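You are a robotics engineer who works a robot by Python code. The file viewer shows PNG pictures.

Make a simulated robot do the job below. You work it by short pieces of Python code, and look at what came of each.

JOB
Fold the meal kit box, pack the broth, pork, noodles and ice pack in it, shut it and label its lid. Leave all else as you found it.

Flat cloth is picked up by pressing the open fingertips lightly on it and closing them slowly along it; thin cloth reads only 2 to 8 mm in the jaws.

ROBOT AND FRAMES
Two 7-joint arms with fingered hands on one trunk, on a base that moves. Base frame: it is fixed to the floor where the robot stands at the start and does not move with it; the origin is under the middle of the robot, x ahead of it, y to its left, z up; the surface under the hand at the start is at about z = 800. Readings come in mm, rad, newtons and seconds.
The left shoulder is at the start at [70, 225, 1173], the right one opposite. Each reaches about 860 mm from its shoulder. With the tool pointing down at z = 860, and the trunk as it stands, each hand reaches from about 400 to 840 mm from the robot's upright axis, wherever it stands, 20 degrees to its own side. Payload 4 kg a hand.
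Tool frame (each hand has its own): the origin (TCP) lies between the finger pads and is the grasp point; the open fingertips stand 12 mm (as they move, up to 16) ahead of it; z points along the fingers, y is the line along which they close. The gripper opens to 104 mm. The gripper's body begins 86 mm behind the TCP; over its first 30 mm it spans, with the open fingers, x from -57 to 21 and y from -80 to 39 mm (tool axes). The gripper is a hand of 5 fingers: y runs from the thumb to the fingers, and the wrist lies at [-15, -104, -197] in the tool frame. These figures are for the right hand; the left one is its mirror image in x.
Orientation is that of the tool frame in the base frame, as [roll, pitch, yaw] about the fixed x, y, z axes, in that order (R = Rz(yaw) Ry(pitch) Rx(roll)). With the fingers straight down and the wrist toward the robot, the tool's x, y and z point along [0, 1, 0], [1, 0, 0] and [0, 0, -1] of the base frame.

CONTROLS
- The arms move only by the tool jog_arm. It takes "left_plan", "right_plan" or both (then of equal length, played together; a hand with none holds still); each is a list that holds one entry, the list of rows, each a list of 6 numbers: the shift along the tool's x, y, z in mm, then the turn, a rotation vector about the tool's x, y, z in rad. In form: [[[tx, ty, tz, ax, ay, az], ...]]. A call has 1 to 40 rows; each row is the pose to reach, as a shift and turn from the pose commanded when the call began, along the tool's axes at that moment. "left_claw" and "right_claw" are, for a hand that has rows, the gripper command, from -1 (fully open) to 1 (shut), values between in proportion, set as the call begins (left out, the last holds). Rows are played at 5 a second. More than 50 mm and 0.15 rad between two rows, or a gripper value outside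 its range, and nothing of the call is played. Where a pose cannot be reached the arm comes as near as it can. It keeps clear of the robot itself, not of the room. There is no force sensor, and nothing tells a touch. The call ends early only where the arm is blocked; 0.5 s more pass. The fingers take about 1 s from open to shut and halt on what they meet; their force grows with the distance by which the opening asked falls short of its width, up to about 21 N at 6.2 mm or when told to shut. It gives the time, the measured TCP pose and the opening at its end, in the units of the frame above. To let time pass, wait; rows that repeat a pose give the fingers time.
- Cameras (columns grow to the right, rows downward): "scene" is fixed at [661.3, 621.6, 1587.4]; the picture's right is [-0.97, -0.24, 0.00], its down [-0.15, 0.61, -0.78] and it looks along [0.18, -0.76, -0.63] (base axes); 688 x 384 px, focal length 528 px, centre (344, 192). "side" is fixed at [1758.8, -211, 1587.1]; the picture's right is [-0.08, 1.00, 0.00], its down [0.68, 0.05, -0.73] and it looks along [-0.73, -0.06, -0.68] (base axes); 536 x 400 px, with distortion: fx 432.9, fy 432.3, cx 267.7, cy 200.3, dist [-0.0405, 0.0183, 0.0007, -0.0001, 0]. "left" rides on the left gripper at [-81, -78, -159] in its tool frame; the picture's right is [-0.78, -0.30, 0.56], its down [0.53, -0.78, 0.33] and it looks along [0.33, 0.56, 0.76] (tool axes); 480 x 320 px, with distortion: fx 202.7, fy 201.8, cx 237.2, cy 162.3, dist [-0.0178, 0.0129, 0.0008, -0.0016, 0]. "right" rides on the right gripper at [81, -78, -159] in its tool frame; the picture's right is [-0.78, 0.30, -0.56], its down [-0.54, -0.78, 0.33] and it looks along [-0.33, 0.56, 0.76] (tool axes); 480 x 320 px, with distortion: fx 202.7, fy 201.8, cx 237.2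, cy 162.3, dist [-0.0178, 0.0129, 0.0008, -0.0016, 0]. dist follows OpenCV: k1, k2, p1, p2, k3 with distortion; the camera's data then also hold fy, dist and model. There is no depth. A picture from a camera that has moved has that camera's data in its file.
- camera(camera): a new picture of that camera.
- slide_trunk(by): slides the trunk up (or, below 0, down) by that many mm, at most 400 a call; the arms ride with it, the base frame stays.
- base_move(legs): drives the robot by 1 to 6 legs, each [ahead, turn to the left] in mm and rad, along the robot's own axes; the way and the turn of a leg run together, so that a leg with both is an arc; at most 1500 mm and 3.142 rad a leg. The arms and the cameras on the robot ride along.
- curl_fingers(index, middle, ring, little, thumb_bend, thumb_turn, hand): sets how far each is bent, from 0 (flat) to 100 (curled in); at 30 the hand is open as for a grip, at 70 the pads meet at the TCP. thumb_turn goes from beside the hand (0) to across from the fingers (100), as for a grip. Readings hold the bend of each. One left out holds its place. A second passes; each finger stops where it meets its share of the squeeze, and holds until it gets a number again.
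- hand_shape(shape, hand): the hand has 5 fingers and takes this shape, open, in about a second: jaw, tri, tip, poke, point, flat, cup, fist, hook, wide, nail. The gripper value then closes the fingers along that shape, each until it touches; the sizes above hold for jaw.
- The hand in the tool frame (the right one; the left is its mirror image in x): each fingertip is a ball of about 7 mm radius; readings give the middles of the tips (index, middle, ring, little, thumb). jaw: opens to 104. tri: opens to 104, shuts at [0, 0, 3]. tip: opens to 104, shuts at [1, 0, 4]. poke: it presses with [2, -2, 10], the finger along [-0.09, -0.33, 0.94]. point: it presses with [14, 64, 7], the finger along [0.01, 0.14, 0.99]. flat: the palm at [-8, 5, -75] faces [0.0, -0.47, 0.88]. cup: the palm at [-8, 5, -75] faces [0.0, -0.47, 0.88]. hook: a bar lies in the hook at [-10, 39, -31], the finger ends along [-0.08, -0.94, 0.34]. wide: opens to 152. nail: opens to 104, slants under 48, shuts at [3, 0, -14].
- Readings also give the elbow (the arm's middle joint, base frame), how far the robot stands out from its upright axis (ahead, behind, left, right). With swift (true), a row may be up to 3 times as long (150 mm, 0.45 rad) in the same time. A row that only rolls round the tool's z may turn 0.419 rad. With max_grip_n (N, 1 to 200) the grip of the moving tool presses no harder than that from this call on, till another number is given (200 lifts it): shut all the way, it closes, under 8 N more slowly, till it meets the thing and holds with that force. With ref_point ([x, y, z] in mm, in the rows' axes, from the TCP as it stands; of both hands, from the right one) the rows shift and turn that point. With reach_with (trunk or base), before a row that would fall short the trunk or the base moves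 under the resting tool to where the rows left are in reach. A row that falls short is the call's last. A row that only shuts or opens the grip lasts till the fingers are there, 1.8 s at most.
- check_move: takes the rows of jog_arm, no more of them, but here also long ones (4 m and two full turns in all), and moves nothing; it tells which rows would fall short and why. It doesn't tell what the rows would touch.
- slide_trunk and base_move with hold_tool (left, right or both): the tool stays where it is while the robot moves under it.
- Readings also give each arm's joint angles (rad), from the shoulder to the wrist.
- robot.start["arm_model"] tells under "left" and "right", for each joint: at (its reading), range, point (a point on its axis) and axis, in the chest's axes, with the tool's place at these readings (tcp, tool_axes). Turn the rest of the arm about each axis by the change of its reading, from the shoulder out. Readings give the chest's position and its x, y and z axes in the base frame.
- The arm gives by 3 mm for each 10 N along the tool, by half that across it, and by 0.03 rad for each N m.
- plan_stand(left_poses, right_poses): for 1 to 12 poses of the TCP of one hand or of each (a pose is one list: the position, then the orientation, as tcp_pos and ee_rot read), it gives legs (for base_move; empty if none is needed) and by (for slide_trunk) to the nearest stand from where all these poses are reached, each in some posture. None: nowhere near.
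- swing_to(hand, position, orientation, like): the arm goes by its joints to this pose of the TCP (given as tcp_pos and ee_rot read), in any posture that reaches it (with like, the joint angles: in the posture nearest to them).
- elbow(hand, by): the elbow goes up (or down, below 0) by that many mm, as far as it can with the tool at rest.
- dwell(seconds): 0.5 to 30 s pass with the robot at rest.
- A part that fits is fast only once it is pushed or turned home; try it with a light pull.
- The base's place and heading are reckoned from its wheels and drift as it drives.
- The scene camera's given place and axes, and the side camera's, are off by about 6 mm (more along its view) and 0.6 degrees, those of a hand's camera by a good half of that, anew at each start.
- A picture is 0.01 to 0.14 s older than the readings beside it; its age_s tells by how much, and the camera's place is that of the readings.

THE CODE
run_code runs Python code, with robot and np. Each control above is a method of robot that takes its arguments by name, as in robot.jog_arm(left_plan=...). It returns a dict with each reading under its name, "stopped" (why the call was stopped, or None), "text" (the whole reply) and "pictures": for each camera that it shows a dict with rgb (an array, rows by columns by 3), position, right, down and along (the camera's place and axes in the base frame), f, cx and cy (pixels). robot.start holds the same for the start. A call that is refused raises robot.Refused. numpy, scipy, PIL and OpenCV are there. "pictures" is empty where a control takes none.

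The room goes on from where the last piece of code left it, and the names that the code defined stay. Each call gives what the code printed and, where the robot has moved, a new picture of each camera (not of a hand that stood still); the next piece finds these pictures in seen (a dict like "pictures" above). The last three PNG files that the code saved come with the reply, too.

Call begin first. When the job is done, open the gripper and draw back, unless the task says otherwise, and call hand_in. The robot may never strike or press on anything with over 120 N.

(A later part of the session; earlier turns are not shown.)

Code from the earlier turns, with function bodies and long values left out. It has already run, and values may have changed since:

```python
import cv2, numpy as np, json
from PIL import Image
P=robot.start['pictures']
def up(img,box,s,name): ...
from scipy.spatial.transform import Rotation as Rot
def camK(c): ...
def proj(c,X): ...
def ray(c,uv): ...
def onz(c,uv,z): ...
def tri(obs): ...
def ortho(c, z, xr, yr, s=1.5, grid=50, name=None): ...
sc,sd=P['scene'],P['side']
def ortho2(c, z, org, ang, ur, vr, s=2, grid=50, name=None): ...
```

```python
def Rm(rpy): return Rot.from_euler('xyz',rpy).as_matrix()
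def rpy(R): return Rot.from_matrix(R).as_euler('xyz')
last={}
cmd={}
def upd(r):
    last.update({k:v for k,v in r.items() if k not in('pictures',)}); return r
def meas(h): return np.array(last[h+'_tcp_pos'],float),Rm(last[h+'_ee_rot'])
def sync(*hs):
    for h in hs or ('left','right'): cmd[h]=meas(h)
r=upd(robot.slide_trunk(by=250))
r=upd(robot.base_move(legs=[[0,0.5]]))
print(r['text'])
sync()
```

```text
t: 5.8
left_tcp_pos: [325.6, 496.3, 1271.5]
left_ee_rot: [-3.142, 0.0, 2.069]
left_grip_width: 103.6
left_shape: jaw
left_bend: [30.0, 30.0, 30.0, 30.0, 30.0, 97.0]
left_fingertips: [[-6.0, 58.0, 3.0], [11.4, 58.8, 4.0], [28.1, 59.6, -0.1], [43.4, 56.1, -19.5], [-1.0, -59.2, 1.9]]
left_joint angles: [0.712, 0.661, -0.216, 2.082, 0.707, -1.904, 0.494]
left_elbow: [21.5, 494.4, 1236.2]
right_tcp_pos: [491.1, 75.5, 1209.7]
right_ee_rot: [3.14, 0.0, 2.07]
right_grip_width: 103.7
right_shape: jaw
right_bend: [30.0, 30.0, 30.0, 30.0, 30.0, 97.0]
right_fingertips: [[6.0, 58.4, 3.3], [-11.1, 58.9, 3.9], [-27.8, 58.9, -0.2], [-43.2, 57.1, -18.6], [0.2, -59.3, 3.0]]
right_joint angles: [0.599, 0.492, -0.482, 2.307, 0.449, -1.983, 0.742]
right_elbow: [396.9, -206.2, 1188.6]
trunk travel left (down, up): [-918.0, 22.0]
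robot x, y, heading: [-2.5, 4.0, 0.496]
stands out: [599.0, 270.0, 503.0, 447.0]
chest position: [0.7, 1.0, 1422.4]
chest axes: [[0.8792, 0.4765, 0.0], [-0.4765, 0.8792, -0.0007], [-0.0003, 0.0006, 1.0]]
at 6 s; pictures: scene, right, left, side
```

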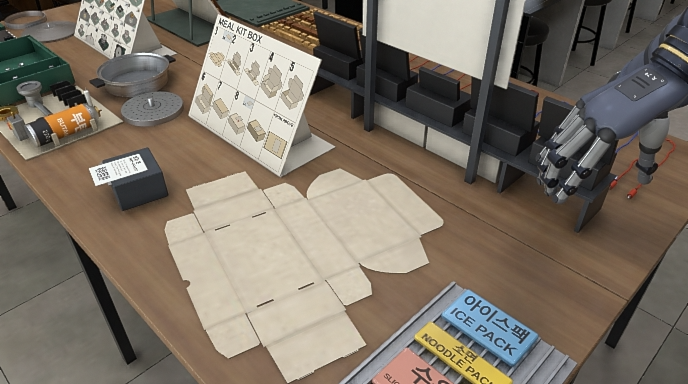

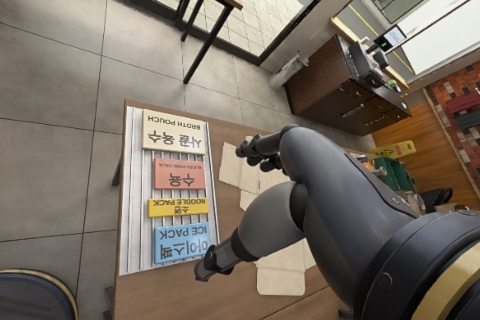

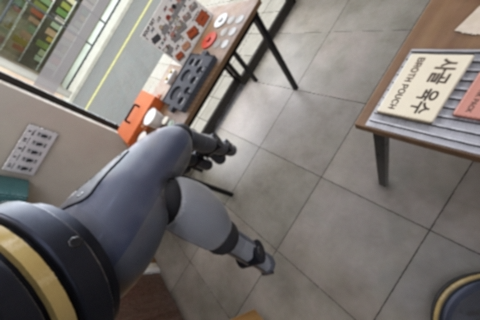

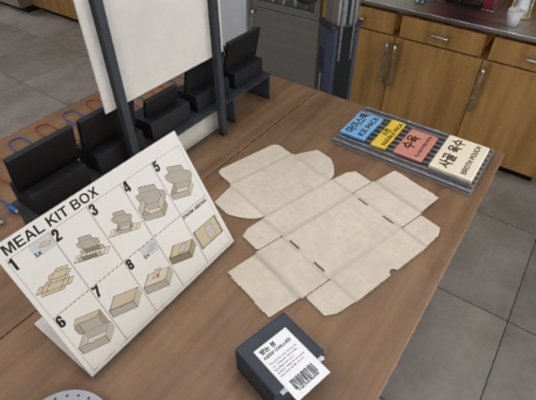

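```python
TO=np.array([1008,-83.]);TA=np.radians(-121.2)
def toT(p):
    d=np.asarray(p)[:2]-TO
    return np.array([d@[np.cos(TA),np.sin(TA)],d@[-np.sin(TA),np.cos(TA)]]).round()
a=ortho2(seen['left'],0,TO,TA,(-2200,1000),(-2000,1500),0.2,grid=250)
b=ortho2(seen['right'],0,TO,TA,(-2200,1000),(-2000,1500),0.2,grid=250)
Image.fromarray(np.hstack([a,b])).save('a.png')
L=seen['left'];Rr=seen['right']
for p in [(296,88),(232,194),(384,185),(432,310)]: print(toT(onz(L,p,0)))
for p in [(186,83),(115,185)]: print(toT(onz(Rr,p,0)))
```

```text
[-1117.   -30.]
[-1107. -1129.]
[-186. -523.]
[ 218. -972.]
[-1113.   -43.]
[-188. -536.]
at 6 s; pictures: a.png
```

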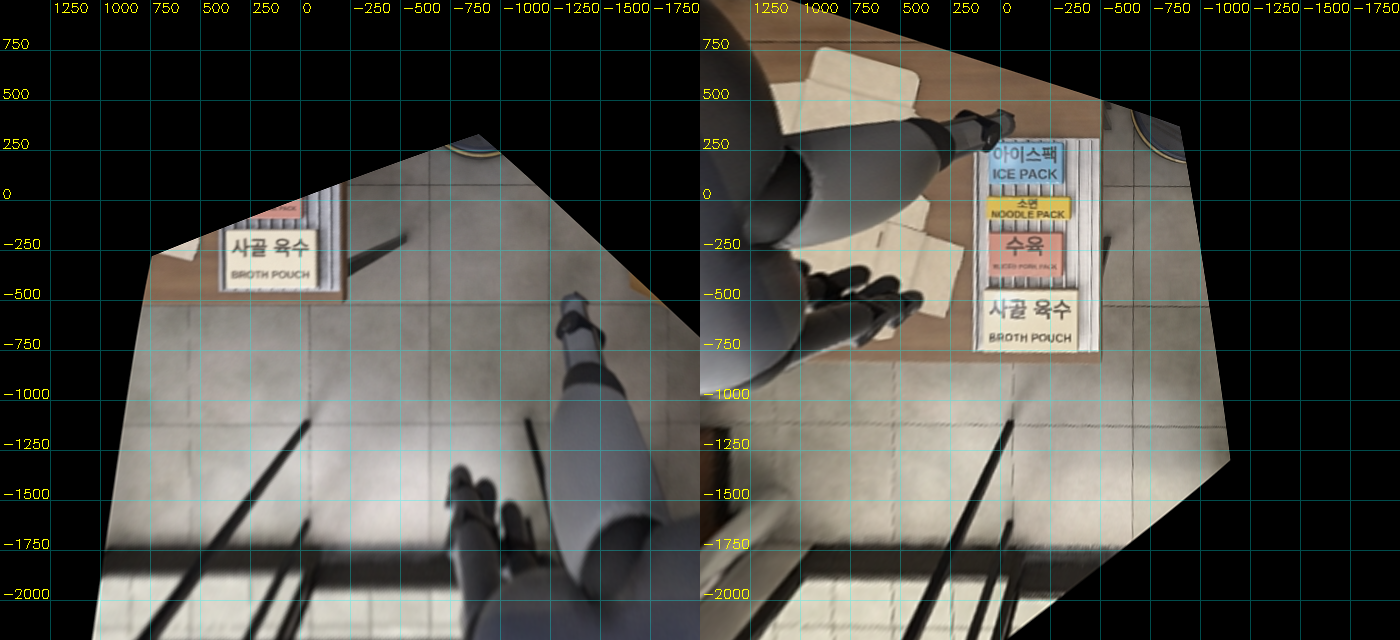

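```python
h=last['robot x, y, heading'][2]
r=upd(robot.base_move(legs=[[0,np.radians(58.8)-h],[720,0]]))
print(r['stopped'],r['robot x, y, heading'],toT(r['robot x, y, heading']))
```

```text
None [364.6, 603.6, 1.044] [-254. -906.]
at 11 s; pictures: scene, right, left, side
```

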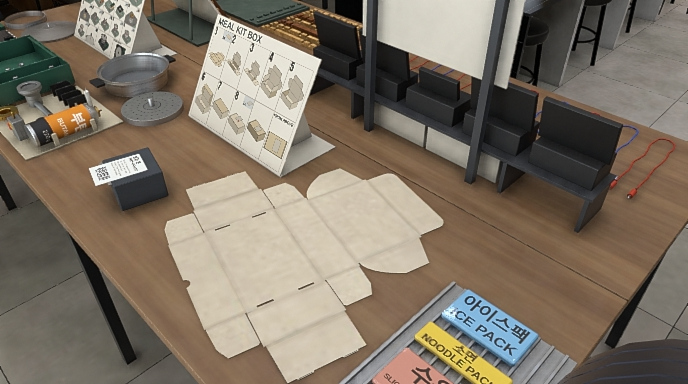

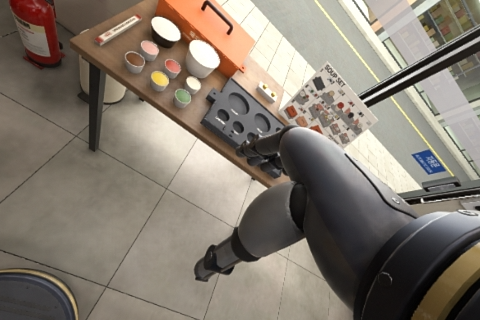

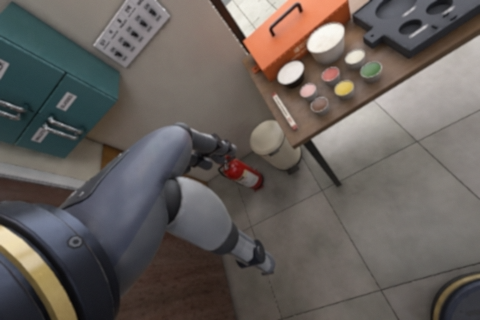

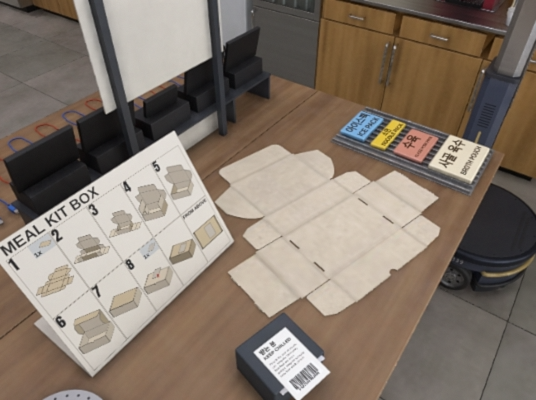

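```python
h=last['robot x, y, heading'][2]
r=upd(robot.base_move(legs=[[380*np.pi/2,np.radians(-31.2)-h]]))
print(r['stopped'],r['robot x, y, heading'],toT(r['robot x, y, heading']))
h=last['robot x, y, heading'][2]; t=toT(last['robot x, y, heading'])
r=upd(robot.base_move(legs=[[0,np.radians(-31.2)-h],[0-t[1],0],[0,-np.pi/2]]))
print(r['stopped'],r['robot x, y, heading'],toT(r['robot x, y, heading']))
sync()
```

```text
None [892.7, 747.9, -0.5] [-651. -529.]
None [1342.5, 475.9, -2.134] [-651.   -3.]
at 23 s; pictures: scene, right, left, side
```

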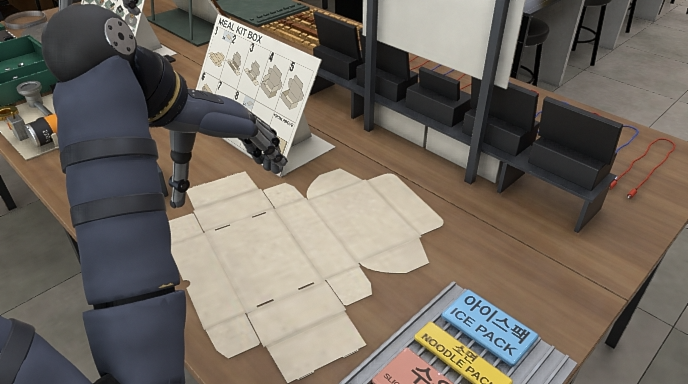

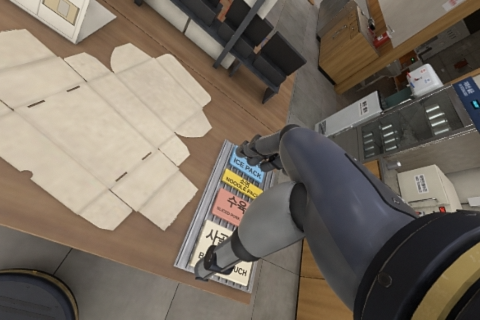

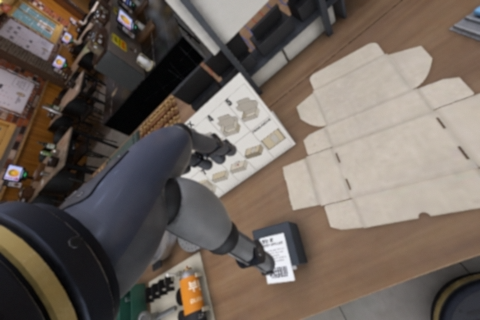

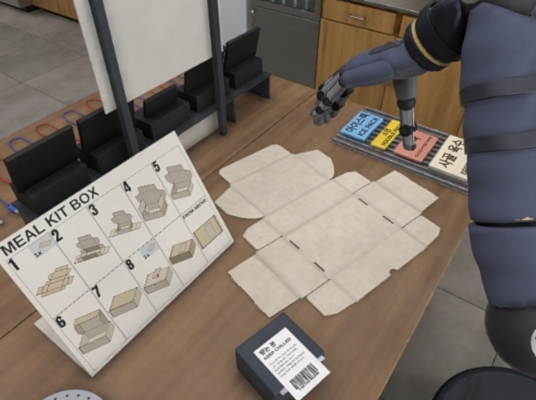

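```python
from scipy.spatial.transform import Slerp
from scipy.optimize import least_squares
def Rz(a): return Rot.from_euler('z',a,degrees=True).as_matrix()
def Ry(a): return Rot.from_euler('y',a,degrees=True).as_matrix()
def Rx(a): return Rot.from_euler('x',a,degrees=True).as_matrix()
WO=np.array([1342.5,475.9,0]); WR=Rz(-121.2)   # work frame in odometry frame
RD=np.array([[0,1,0],[1,0,0],[0,0,-1.]])
def ori(yaw=0,pitch=0,roll=0): return Rz(yaw)@Ry(-pitch)@Rx(roll)@RD
def unori(R):
    e=Rot.from_matrix(R@RD.T).as_euler('xyz',degrees=True); return np.round([e[2],-e[1],e[0]],1)
def meas(h): return WR.T@(np.array(last[h+'_tcp_pos'],float)-WO),WR.T@Rm(last[h+'_ee_rot'])
def tips(h):
    p,R=meas(h); return p+np.array(last[h+'_fingertips'])@R.T
def st(*hs):
    for h in hs or('left','right'):
        p,R=meas(h); e=Rot.from_matrix(R@cmd[h][1].T).as_rotvec()
        print(h,'p',p.round(1),'ori',unori(R),'err',(p-cmd[h][0]).round(1),np.degrees(e).round(1),'w',last[h+'_grip_width'],'q',np.round(last[h+'_joint angles'],2))
def interp(p0,R0,wps,step,astep):
    out=[]
    for p1,R1 in wps:
        rv=Rot.from_matrix(R0.T@R1).as_rotvec()
        n=max(1,int(np.ceil(max(np.linalg.norm(p1-p0)/step,np.linalg.norm(rv)/astep)-1e-6)))
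        for i in range(1,n+1): out.append((p0+(p1-p0)*i/n,R0@Rot.from_rotvec(rv*i/n).as_matrix()))
        p0,R0=p1,R1
    return out
def rows_of(h,path):
    p0,R0=cmd[h]
    return [list(map(float,np.r_[R0.T@(p-p0),Rot.from_matrix(R0.T@R).as_rotvec()])) for p,R in path]
def play(paths,claw={},**kw):
    n=max(len(v) for v in paths.values())
    paths={h:v+[v[-1]]*(n-len(v)) for h,v in paths.items()}
    for i in range(0,n,40):
        a={h+'_plan':[rows_of(h,v[i:i+40])] for h,v in paths.items()}
        if i==0: a.update({h+'_claw':float(c) for h,c in claw.items()})
        r=upd(robot.jog_arm(**a,**kw))
        if r['stopped']:
            print('STOPPED',r['stopped']); sync(*paths.keys()); return False
        for h,v in paths.items(): cmd[h]=v[i:i+40][-1]
    return True
def norm_wps(h,w):
    if isinstance(w,tuple) or (not isinstance(w,list)) : w=[w]
    out=[];R=cmd[h][1]
    for x in w:
        if isinstance(x,tuple) and len(x)==2: p,R=x
        else: p=x
        out.append((np.array(p,float),R))
    return out
def go(left=None,right=None,step=35,astep=0.13,claw={},**kw):
    paths={h:interp(*cmd[h],norm_wps(h,w),step,astep) for h,w in(('left',left),('right',right)) if w is not None}
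    return play(paths,claw,**kw)
def grip(h,c,n=1,**kw): return play({h:[cmd[h]]*n},{h:c},**kw)
def camW(c):
    c=dict(c); c['position']=WR.T@(np.array(c['position'])-WO)
    for k in('right','down','along'): c[k]=WR.T@np.array(c[k])
    return c
AM=robot.start['arm_model']
def fkj(h,q):
    m=AM[h];R=np.eye(3);t=np.zeros(3);pts=[]
    for i in range(7):
        p=np.array(m['point'][i]);pts.append(R@p+t)
        Ri=Rot.from_rotvec(np.array(m['axis'][i])*(q[i]-m['at'][i])).as_matrix()
        t=R@(p-Ri@p)+t;R=R@Ri
    return R@np.array(m['tcp'])+t,R@np.array(m['tool_axes']).T,np.array(pts)
def chest(): return WR.T@(np.array(last['chest position'])-WO),WR.T@np.array(last['chest axes']).T
def ik(h,p,R,q0=None,cz=None,tries=1):
    cp,cR=chest()
    if cz is not None: cp=np.r_[cp[:2],cz]
    pl=cR.T@(np.array(p)-cp);Rl=cR.T@R
    rg=np.array(AM[h]['range']);best=None
    q0=np.array(last[h+'_joint angles'] if q0 is None else q0)
    for k in range(tries):
        s=np.clip(q0 if k==0 else np.random.uniform(rg[:,0],rg[:,1])*0.7+0.3*q0,rg[:,0]+.04,rg[:,1]-.04)
        def f(q):
            a,b,_=fkj(h,q); return np.r_[a-pl,300*Rot.from_matrix(b@Rl.T).as_rotvec(),0.3*(q-q0)]
        o=least_squares(f,s,bounds=(rg[:,0]+.03,rg[:,1]-.03),max_nfev=60)
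        e=np.linalg.norm(o.fun[:6])
        if best is None or e<best[0]-0.5: best=(e,o.x)
        if e<1: break
    return round(best[0],1),best[1].round(2),(cp+fkj(h,best[1])[2]@cR.T)[[3,5]].round()
def chk(h,w):
    path=norm_wps(h,w); r=robot.check_move(**{h+'_plan':[rows_of(h,path)]}); return r['text']
r=upd(robot.slide_trunk(by=-130)); sync(); st()
for h in('left','right'):
    a,b,_=fkj(h,last[h+'_joint angles']);cp,cR=chest();print(cp+cR@a,unori(cR@b))
print(chk('left',((600,200,1100),ori())))
```

```text
left p [ 527.1  269.9 1142. ] ori [-0.8 -0.1  0. ] err [0. 0. 0.] [0. 0. 0.] w 103.6 q [ 0.71  0.66 -0.22  2.08  0.7  -1.9   0.49]
right p [ 464.1 -174.7 1080. ] ori [-0.8 -0.1 -0. ] err [0. 0. 0.] [0. 0. 0.] w 103.7 q [ 0.6   0.49 -0.48  2.31  0.44 -1.98  0.74]
[ 527.18216946  269.44080935 1141.32124222] [-0.9  0.   0. ]
[ 465.04852439 -174.54407431 1081.1812779 ] [-0.8  0.1  0.1]
every row is in reach
left fingertips at the last pose, as now bent (base frame): [[1168.0, -187.0, 1096.0], [1182.0, -197.0, 1095.0], [1196.0, -206.0, 1099.0], [1210.0, -212.0, 1118.0], [1233.0, -90.0, 1097.0]]
at 26 s; pictures: scene, right, left, side
```

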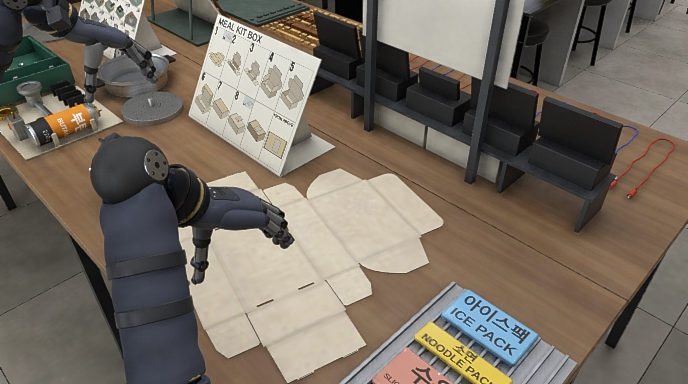

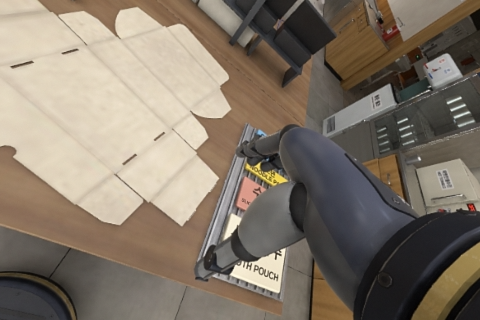

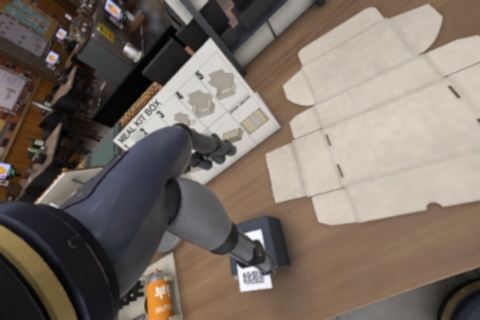

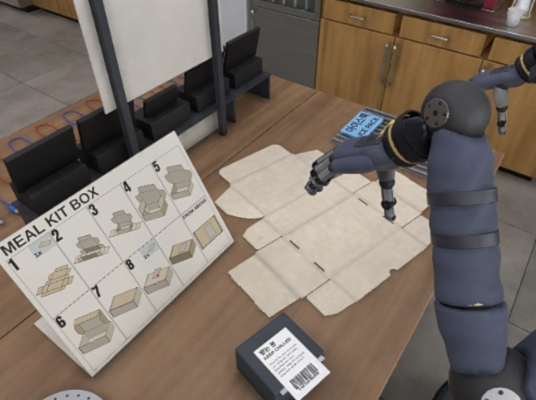

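```python
def snap(n):
    c=robot.camera(camera=n); upd(c); c=camW(c['pictures'][n]); c['name']=n
    if n in('left','right'): c['tool']=meas(n)
    return c
CAL=[]
CAL+= [snap('left'),snap('right')]
poses=[(((560,260,1000),ori(0,0,0)),((560,-260,1000),ori(0,0,0))),
       (((600,200,960),ori(-25,10,0)),((600,-200,960),ori(25,10,0))),
       (((660,250,1050),ori(20,-10,0)),((700,-230,1000),ori(-20,-10,0))),
       (((520,140,930),ori(0,25,0)),((520,-140,930),ori(0,25,0))),
       (((680,200,1020),ori(-45,-5,0)),((680,-200,1020),ori(45,-5,0)))]
for l,r_ in poses:
    print(ik('left',*l),ik('right',*r_))
```

```text
(np.float64(0.0), array([ 0.44,  0.61, -0.31,  1.93,  0.49, -1.52,  0.46]), array([[ 211.,  405., 1056.],
       [ 456.,  275., 1197.]])) (np.float64(0.0), array([ 0.45,  0.49, -0.27,  1.91,  0.42, -1.56,  0.38]), array([[ 210., -382., 1040.],
       [ 456., -275., 1197.]]))
(np.float64(0.0), array([ 0.42,  0.55, -0.36,  1.75,  0.68, -1.11,  0.  ]), array([[ 209.,  386., 1043.],
       [ 482.,  272., 1136.]])) (np.float64(0.0), array([ 0.48,  0.55, -0.45,  1.73,  0.68, -1.08,  0.04]), array([[ 211., -397., 1050.],
       [ 482., -272., 1136.]]))
(np.float64(0.0), array([ 0.92,  0.4 , -0.46,  1.38,  0.38, -1.72,  0.65]), array([[ 331.,  338., 1122.],
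       [ 590.,  241., 1262.]])) (np.float64(0.0), array([ 0.98,  0.26, -0.54,  1.08,  0.33, -1.51,  0.64]), array([[ 343., -307., 1132.],
       [ 630., -221., 1212.]]))
(np.float64(0.0), array([ 0.1 ,  0.48, -0.62,  2.07, -0.33, -1.07,  0.89]), array([[ 121.,  364., 1000.],
       [ 342.,  155., 1065.]])) (np.float64(0.0), array([ 0.2 ,  0.53, -0.75,  2.05, -0.32, -1.11,  0.99]), array([[ 138., -383., 1012.],
       [ 342., -155., 1065.]]))
(np.float64(0.0), array([ 0.95,  0.37, -0.43,  1.13,  0.89, -1.46, -0.52]), array([[ 339.,  328., 1130.],
       [ 629.,  272., 1226.]])) (np.float64(0.0), array([ 0.99,  0.33, -0.48,  1.09,  0.9 , -1.43, -0.52]), array([[ 338., -331., 1136.],
       [ 629., -272., 1226.]]))
at 26 s; pictures: none, as the robot has not moved
```

```python
FIX=[]
for l,r_ in poses:
    ok=go(left=l,right=r_,step=45)
    CAL+= [snap('left'),snap('right')]
    FIX.append((snap('scene'),snap('side'),tips('left'),tips('right')))
    st()
def tile(ims,n):
    h=max(i.shape[0] for i in ims);w=max(i.shape[1] for i in ims)
    o=np.zeros((h*int(np.ceil(len(ims)/n)),w*n,3),'u1')
    for k,i in enumerate(ims): o[k//n*h:k//n*h+i.shape[0],k%n*w:k%n*w+i.shape[1]]=i
    return o
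def save(im,n='a.png'): Image.fromarray(im).save(n)
save(tile([c['rgb'] for c in CAL[2:]],2))
```

```text
left p [559.9 261.  997.9] ori [-0.4 -0.1  0.1] err [-0.1  1.  -2.1] [ 0.1  0.1 -0.4] w 103.6 q [ 0.47  0.66 -0.36  1.93  0.52 -1.49  0.5 ]
right p [ 561.4 -260.1  999.1] ori [-0.3  0.1 -0.1] err [ 1.4 -0.1 -0.9] [-0.1 -0.1 -0.3] w 103.9 q [ 0.53  0.65 -0.44  1.9   0.52 -1.48  0.54]
left p [599.7 199.4 958. ] ori [-25.2  10.1   0.3] err [-0.3 -0.6 -2. ] [ 0.2 -0.2 -0.1] w 103.6 q [ 0.46  0.62 -0.45  1.75  0.7  -1.06  0.08]
right p [ 601.5 -201.3  959.6] ori [24.8  9.9  0.1] err [ 1.5 -1.3 -0.4] [ 0.   0.1 -0.2] w 103.9 q [ 0.52  0.61 -0.52  1.72  0.71 -1.05  0.1 ]
left p [ 659.2  249.6 1048.7] ori [ 19.9 -10.   -0.1] err [-0.8 -0.4 -1.3] [-0.1 -0.  -0. ] w 103.6 q [ 0.92  0.4  -0.46  1.39  0.39 -1.73  0.64]
right p [ 699.8 -233.5 1000.3] ori [-20.3  -9.9  -0.1] err [-0.2 -3.5  0.3] [-0.1 -0.  -0.3] w 103.9 q [ 0.99  0.26 -0.55  1.08  0.34 -1.52  0.64]
left p [520.7 141.4 929.6] ori [-0.3 24.7  0.1] err [ 0.7  1.4 -0.4] [ 0.1  0.3 -0.2] w 103.6 q [ 0.15  0.55 -0.69  2.08 -0.31 -1.1   0.97]
right p [ 519.1 -141.6  931.6] ori [ 0.1 25.  -0.1] err [-0.9 -1.6  1.6] [-0.1  0.   0.1] w 103.9 q [ 0.22  0.54 -0.77  2.06 -0.32 -1.12  1.  ]
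left p [ 679.8  200.1 1020.9] ori [-45.   -4.9  -0.1] err [-0.2  0.1  0.9] [-0.1  0.   0.1] w 103.6 q [ 1.08  0.53 -0.81  1.13  1.19 -1.28 -0.41]
right p [ 679.3 -202.4 1020.6] ori [45.2 -5.  -0.1] err [-0.7 -2.4  0.6] [-0.1 -0.1  0.2] w 103.9 q [ 1.12  0.49 -0.86  1.1   1.2  -1.26 -0.41]
at 35 s; pictures: scene, right, left, side, a.png
```

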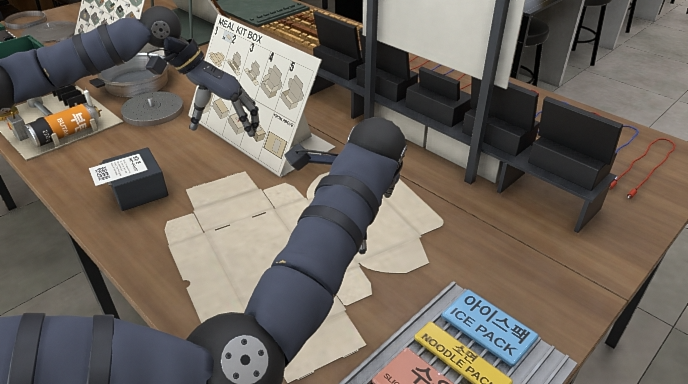

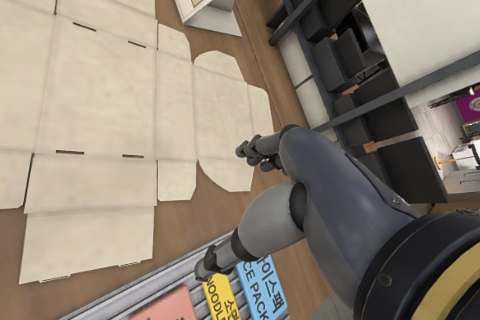

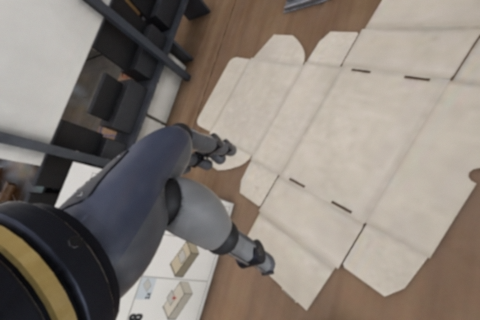

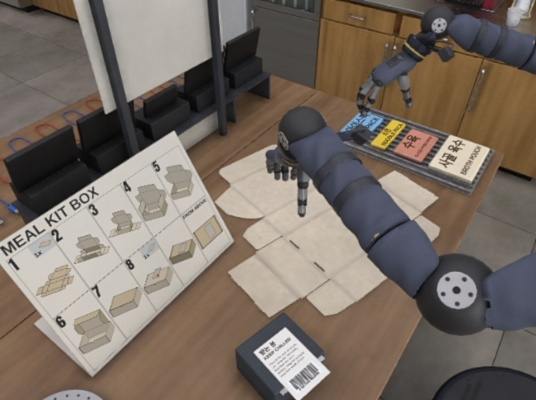

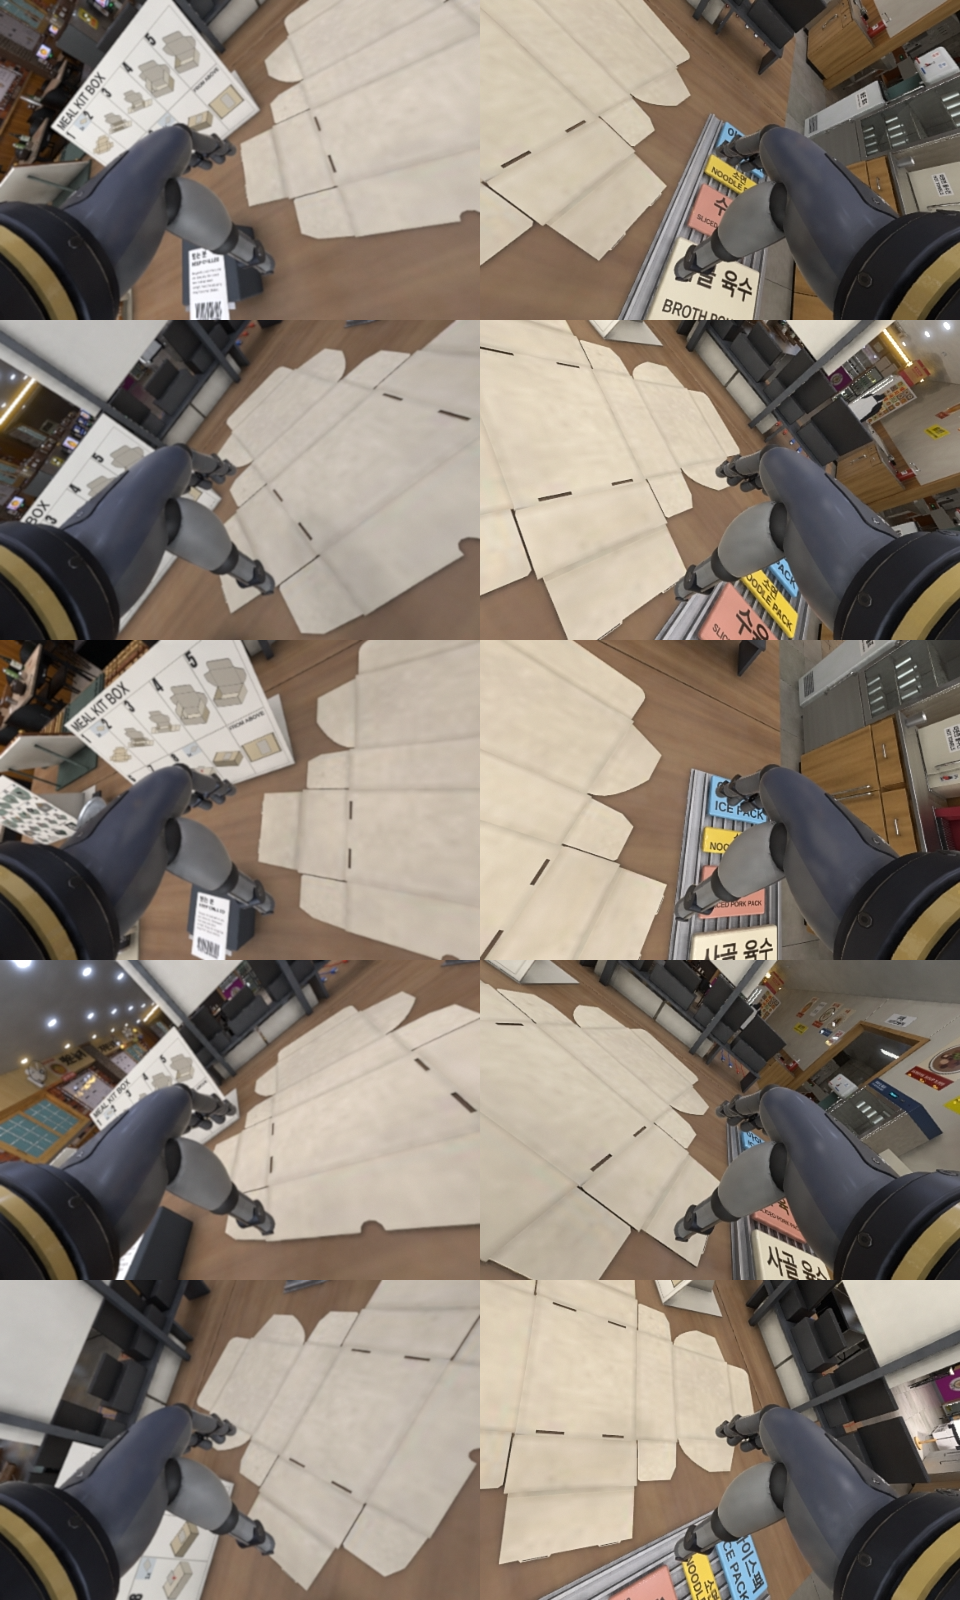

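```python
sc0=camW(P['scene']);sd0=camW(P['side'])
a=ortho2(CAL[11],802,(650,0),np.radians(-15.9),(-200,420),(-330,330),2,grid=50)
save(a)
b=ortho2(CAL[7],802,(650,0),np.radians(-15.9),(-120,420),(-330,-60),3,grid=50)
c=ortho2(CAL[6],802,(650,0),np.radians(-15.9),(-120,420),(60,330),3,grid=50)
save(np.hstack([c,b]),'b.png')
```

```text
at 35 s; pictures: a.png, b.png
```

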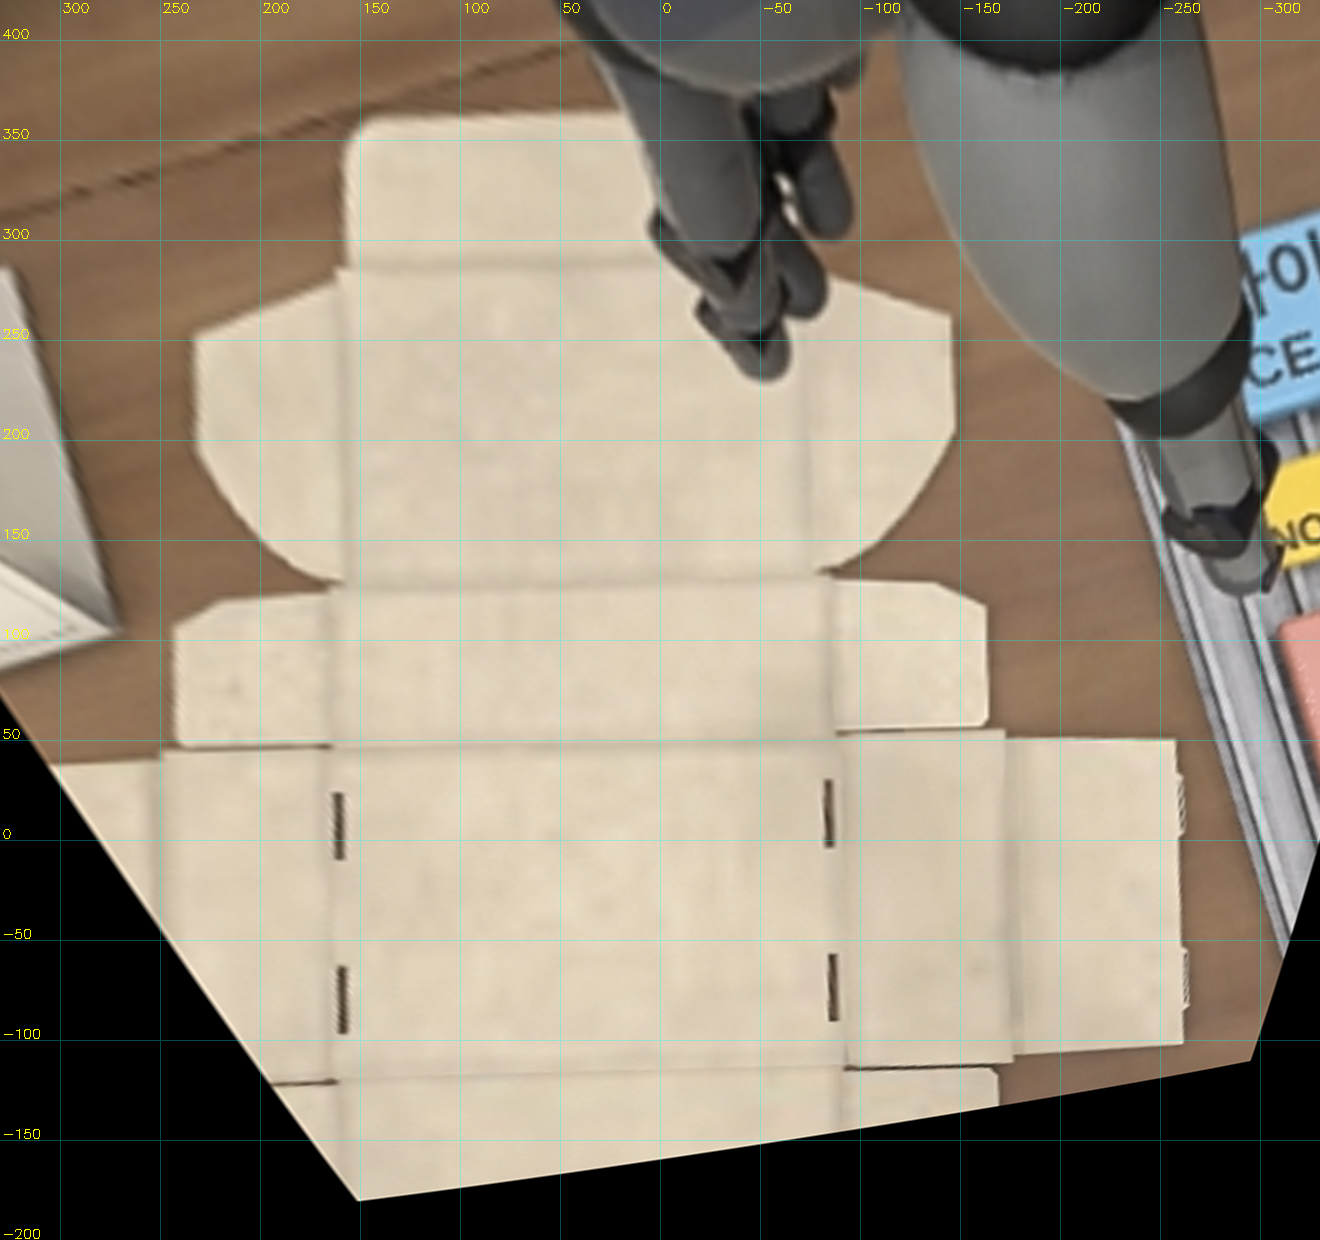

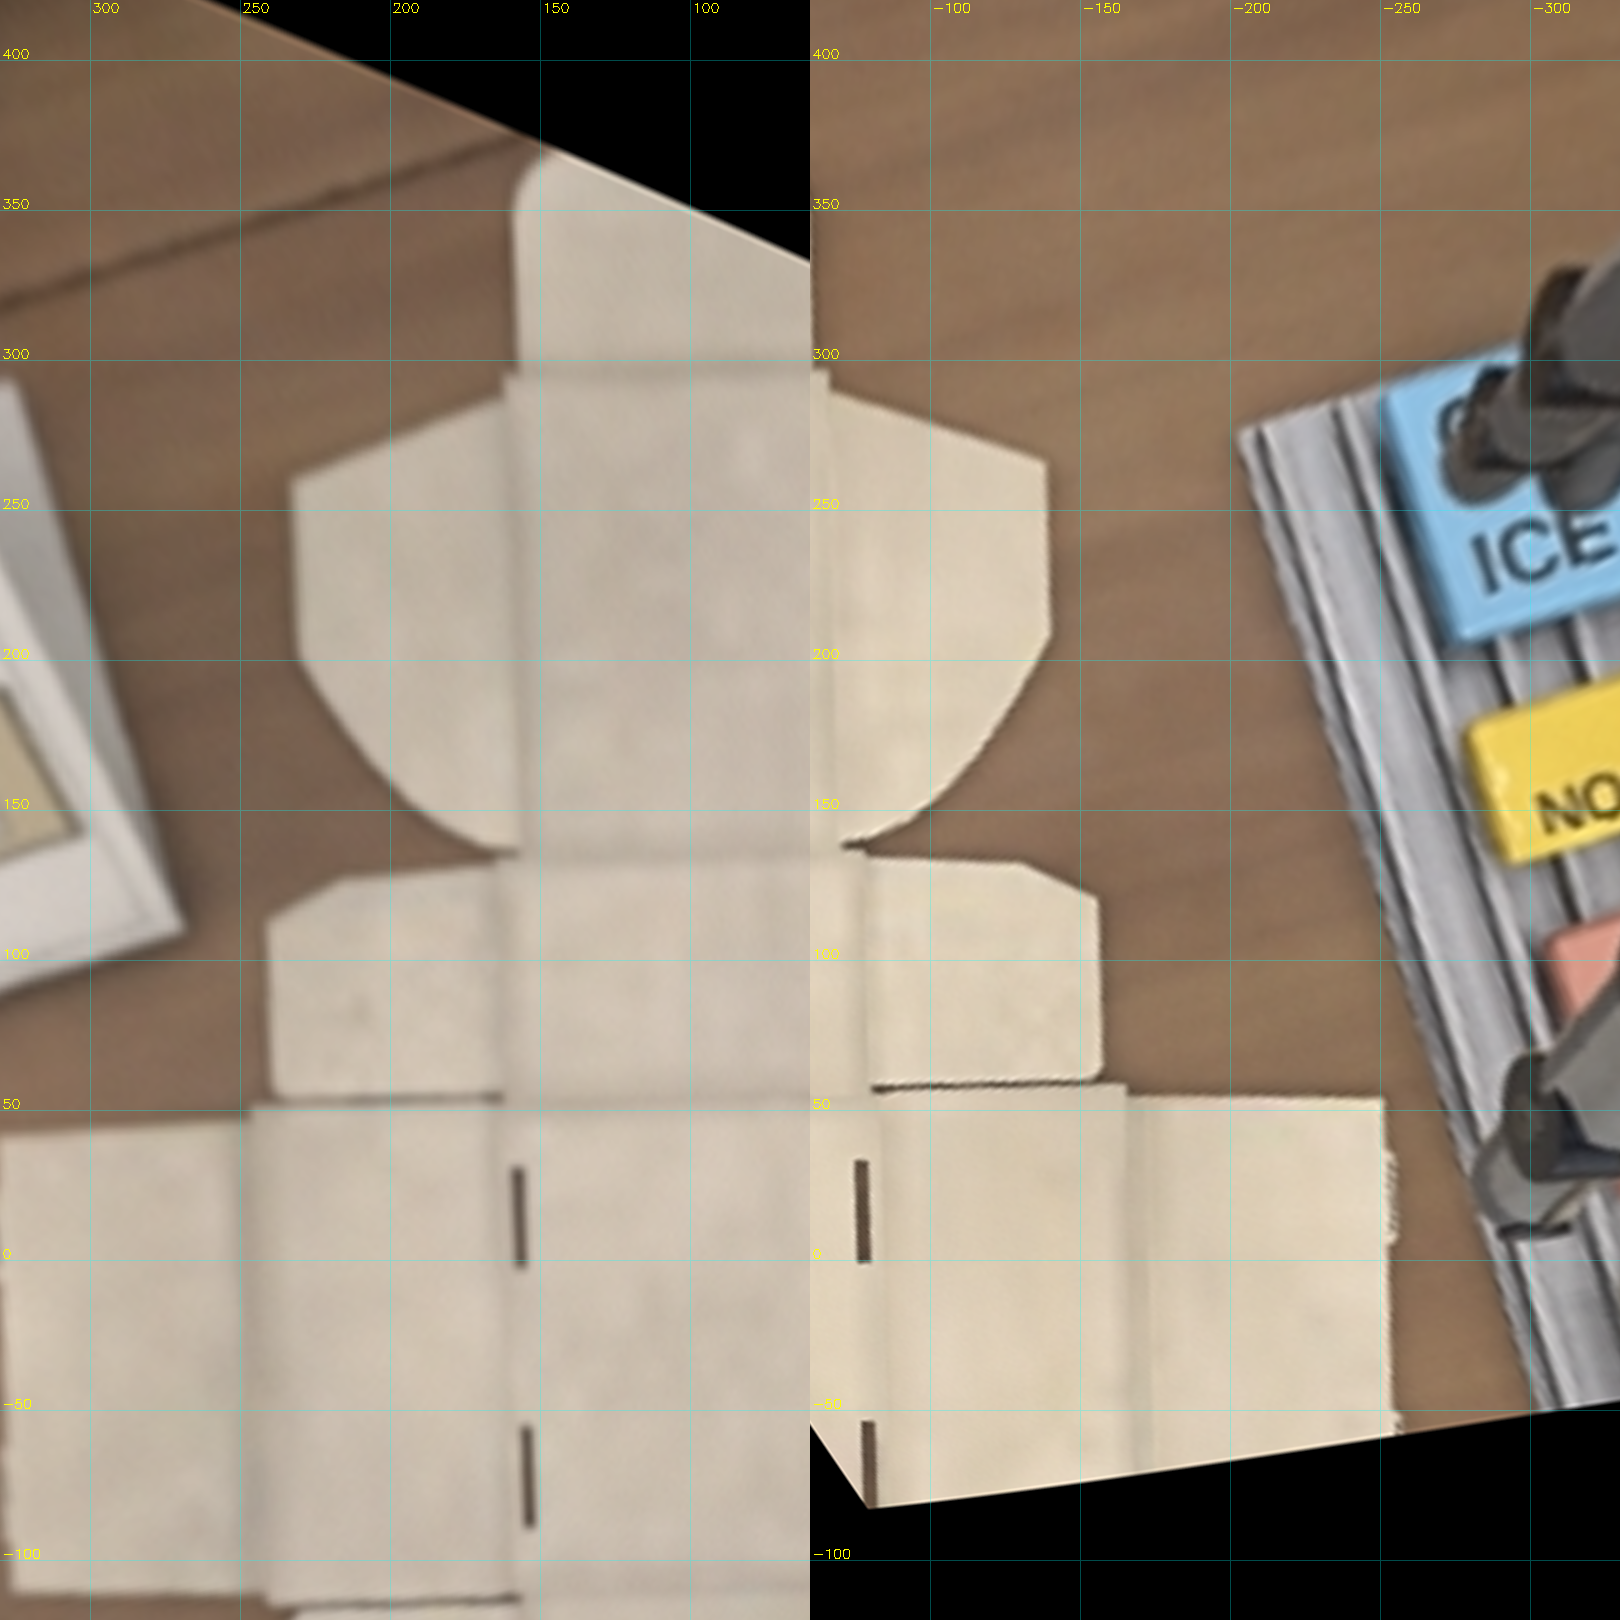

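```python
from scipy.ndimage import map_coordinates
def corr(c,d):
    # d: 3 shifts and 3 turns (deg) in the camera's own axes
    c=dict(c);R=np.array([c['right'],c['down'],c['along']],float)
    U,_,Vt=np.linalg.svd(R);R=U@Vt
    c['position']=np.array(c['position'])+np.array(d[:3])@R
    R=Rot.from_rotvec(np.radians(d[3:6])).as_matrix().T@R
    c['right'],c['down'],c['along']=R; return c
V0=np.array([(-160,16),(-160,120),(-158.5,126),(-155,174),(-144,199),(-87,199),(-78.5,210),(-75,290),(-22,290),(22,290),(75,290),(78.5,210),(87,199),(144,199),(155,174),(158.5,126),(185,156),(208,173),(235,187),(290,187),(312,119),(323,111),(376,111),(394,90),(394,0)],float)
SEG=[(0,1),(2,3),(3,4),(4,5),(6,7),(8,9),(10,11),(12,13),(13,14),(14,15),(17,18),(18,19),(19,20),(21,22),(23,24)]
def samples():
    out=[]
    for si,(i,j) in enumerate(SEG):
        a,b=V0[i],V0[j];L=np.linalg.norm(b-a);t=(b-a)/L;n=np.array([-t[1],t[0]])
        for s in np.linspace(0.12,0.88,max(3,int(L/8))):
            for m in(1,-1): out.append((si,s,*((a+(b-a)*s)*[1,m]),*(n*[1,m])))
    return np.array(out)
S=samples()
def blankpts(x,extra=0):
    off=x[4:4+2*len(SEG)].reshape(-1,2);si=S[:,0].astype(int)
    o=off[si,0]+off[si,1]*(S[:,1]-.5)+extra
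    ab=S[:,2:4]+S[:,4:6]*o[:,None]
    return np.c_[ab,np.zeros(len(ab))]@Rz(x[3]).T+x[:3]
views=[(c,0 if c['name']=='left' else 1) for c in CAL]+[(sc0,2),(sd0,3)]
x=np.r_[629.6,45.3,802,-14.3,np.zeros(2*len(SEG)),np.zeros(24)]
n0=4+2*len(SEG)
# fixed cameras: first move by the odometry drift
def shiftcam(c,dp,dyaw,about):
    c=dict(c);R=Rz(dyaw);c['position']=R@(np.array(c['position'])-about)+about+dp
    for k in('right','down','along'):c[k]=R@np.array(c[k])
    return c
c0=WR.T@(np.array([1008,-83,802])-WO)+Rz(-15.9)@[-2,-1.5,0]
sc1=shiftcam(sc0,np.r_[x[:2]-c0[:2],0],1.4,c0); sd1=shiftcam(sd0,np.r_[x[:2]-c0[:2]+[4,-4],0],1.4,c0)
views=[(c,0 if c['name']=='left' else 1) for c in CAL]+[(sc1,2),(sd1,3)]
def find(c,X,Xn,rng):
    g=c['rgb'].astype('f4');u=proj(c,X);d=proj(c,Xn)-u
    # image normal: perpendicular to the edge tangent
    tt=proj(c,X+np.cross(Xn-X,[0,0,1]))-u; n=np.c_[-tt[:,1],tt[:,0]];n/=np.linalg.norm(n,axis=1)[:,None];n*=np.sign((n*d).sum(1))[:,None]
    ts=np.arange(-rng-3,rng+3.01,0.25);pts=u[:,None]+n[:,None]*ts[None,:,None]
    ok=np.all((pts>1)&(pts<np.array(g.shape[1::-1])-1),axis=(1,2));pts=np.nan_to_num(pts)
    pr=np.stack([map_coordinates(g[...,k],[pts[...,1]-.5,pts[...,0]-.5],order=1) for k in range(3)],-1)
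    y=pr[...,1];gr=y[:,:-8]-y[:,8:];gr[:,:8]=-9;gr[:,-8:]=-9;k=gr.argmax(1);I=np.arange(len(k))
    ins=pr[I,np.clip(k-8,0,None)];out=pr[I,np.clip(k+16,0,len(ts)-1)]
    ok&=(ins[:,1]>150)&(out[:,0]-out[:,2]>22)&(out[:,1]<140)&(out[:,1]>65)&(gr[I,k]>22)
    w=np.clip(gr-0.6*gr[I,k][:,None],0,None)*(abs(np.arange(gr.shape[1])[None]-k[:,None])<8)
    t=(w*ts[4:-4]).sum(1)/(w.sum(1)+1e-9)
    return ok,u+n*t[:,None],n
for rng in(8,5,3,2):
    obs=[]
    for c,k in views:
        cc=corr(c,x[n0+6*k:n0+6*k+6]);obs.append(find(cc,blankpts(x),blankpts(x,1),rng))
    def f(x):
        X=blankpts(x);r=[]
        for (c,k),(ok,u,n) in zip(views,obs):
            r.append(((proj(corr(c,x[n0+6*k:n0+6*k+6]),X[ok])-u[ok])*n[ok]).sum(1))
        d=x[n0:].reshape(4,6)
        return np.r_[np.concatenate(r),x[4:n0]*0.3,(d[:2]*[.7,.7,.7,4,4,4]).ravel(),(d[2:]*[.08,.08,.08,1,1,1]).ravel()]
    o=least_squares(f,x,loss='soft_l1',f_scale=0.6);x=o.x
    print(rng,[int(o_[0].sum()) for o_ in obs],np.median(abs(o.fun)).round(2),x[:4].round(1))
print(x[4:n0].reshape(-1,2).round(1).T);print(x[n0:].reshape(4,6).round(2))
XC=x.copy()
```

```text
8 [147, 147, 95, 87, 133, 117, 88, 66, 139, 125, 144, 118, 207, 202] 0.12 [634.1  42.2 804.4 -14.1]
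5 [146, 148, 94, 88, 134, 117, 91, 66, 138, 126, 143, 119, 208, 202] 0.12 [634.2  42.2 804.3 -14.1]
3 [148, 152, 95, 89, 134, 118, 92, 66, 138, 126, 143, 119, 208, 203] 0.12 [634.2  42.2 804.3 -14.1]
2 [150, 153, 96, 89, 135, 118, 92, 66, 138, 126, 143, 119, 208, 203] 0.12 [634.2  42.2 804.3 -14.1]
[[ 3.2  2.9  3.6  4.   1.4  5.8  0.6  3.9  2.8  2.2  2.5  2.3  2.4  1.8
   3.7]
 [ 0.  -0.2 -0.6 -0.1  0.  -0.1 -0.9  0.   1.3 -0.2  1.5 -0.2  2.   0.1
  -0. ]]
[[ -0.49   1.1   -2.53   0.06  -0.33   0.19]
 [  6.09   0.02   3.45   0.27   0.09  -0.24]
 [ 11.5    4.61 -12.64   0.42  -0.28  -0.06]
 [  2.32  -4.22  -3.93   0.09  -0.14  -0.16]]
at 35 s; pictures: none, as the robot has not moved
```

```python
def slotpts(x,sp):
    q=np.array([(sa*sp[0],sb*sp[1],0) for sa in(1,-1) for sb in(1,-1)])
    return q@Rz(x[3]).T+x[:3]
def findslots(c,X,x):
    out=[]
    for p in X:
        im=ortho2(c,x[2],p[:2],np.radians(x[3]),(-24,24),(-7,7),4,grid=0).astype(float)[...,1]
        if im.min()<5 or np.median(im)<160: out.append(None);continue
        w=np.clip(np.median(im)-im-18,0,None)
        if w.sum()<500 or w[:4].sum()+w[-4:].sum()>50: out.append(None);continue
        I,J=np.indices(w.shape);a=24-(w*I).sum()/w.sum()/4;b=7-(w*J).sum()/w.sum()/4
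        out.append(proj(c,p+Rz(x[3])@[a,b,0]))
    return out
x=np.r_[XC,43,121,0,0,0,0]
for it in range(3):
    obs=[];so=[]
    for c,k in views:
        cc=corr(c,x[n0+6*k:n0+6*k+6]);obs.append(find(cc,blankpts(x),blankpts(x,1),2.5));so.append(findslots(cc,slotpts(x,x[-6:-4]),x))
    def f(x):
        X=blankpts(x);Xs=slotpts(x,x[-6:-4]);r=[]
        for (c,k),(ok,u,n),s in zip(views,obs,so):
            cc=corr(c,x[n0+6*k:n0+6*k+6])
            r.append((((proj(cc,X[ok])-u[ok])*n[ok]).sum(1)+x[-4+k])*0.5)
            for p,q in zip(Xs,s):
                if q is not None: r.append((proj(cc,p)-q)*1.5)
        d=x[n0:n0+24].reshape(4,6)
        return np.r_[np.concatenate(r),x[4:n0]*0.1,(d[:2]*[.5,.5,.5,3,3,3]).ravel(),(d[2:]*[.05,.05,.05,1,1,1]).ravel(),x[-4:]]
    o=least_squares(f,x,loss='soft_l1',f_scale=0.6);x=o.x
print(np.median(abs(o.fun)).round(2),x[:4].round(1),x[-6:].round(2))
print(x[4:n0].reshape(-1,2).round(1).T);print(x[n0:n0+24].reshape(4,6).round(2))
XC=x.copy();DC=dict(zip(('left','right','scene','side'),x[n0:n0+24].reshape(4,6)))
ims=[]
for c in CAL[10:12]:
    h=c['name'];p,R=c['tool'];T=p+np.array(last[h+'_fingertips'])@R.T
    im=cv2.resize(c['rgb'],None,fx=4,fy=4,interpolation=cv2.INTER_CUBIC)
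    for cc,col in((c,(255,0,0)),(corr(c,DC[h]),(0,255,0))):
        for t in T:
            u=proj(cc,t)*4;rad=7*202.7*4/((t-cc['position'])@cc['along']);cv2.circle(im,tuple(u.astype(int).tolist()),int(rad),col,1)
    ims.append(im[440:1200,640:1240])
save(np.hstack(ims))
```

```text
0.07 [634.   42.3 803.9 -14.2] [4.3230e+01 1.2202e+02 2.4000e-01 4.0000e-02 4.0000e-02 8.0000e-02]
[[ 2.7  2.4  3.1  3.8  0.9  5.4  0.7  3.6  2.8  2.1  2.   2.   2.3  1.5
   3.4]
 [ 0.1 -0.2 -0.7 -0.1  0.  -0.1 -0.9 -0.   1.3 -0.1  1.6 -0.1  2.1  0.1
  -0.1]]
[[-7.800e-01  1.450e+00 -2.280e+00  1.200e-01 -2.900e-01  2.000e-01]
 [ 5.460e+00  8.000e-02  3.890e+00  2.300e-01  1.100e-01 -1.900e-01]
 [ 1.031e+01  4.920e+00 -1.147e+01  4.100e-01 -2.200e-01 -1.000e-02]
 [ 1.330e+00 -4.720e+00 -3.310e+00  7.000e-02 -8.000e-02 -1.100e-01]]
at 35 s; pictures: a.png
```

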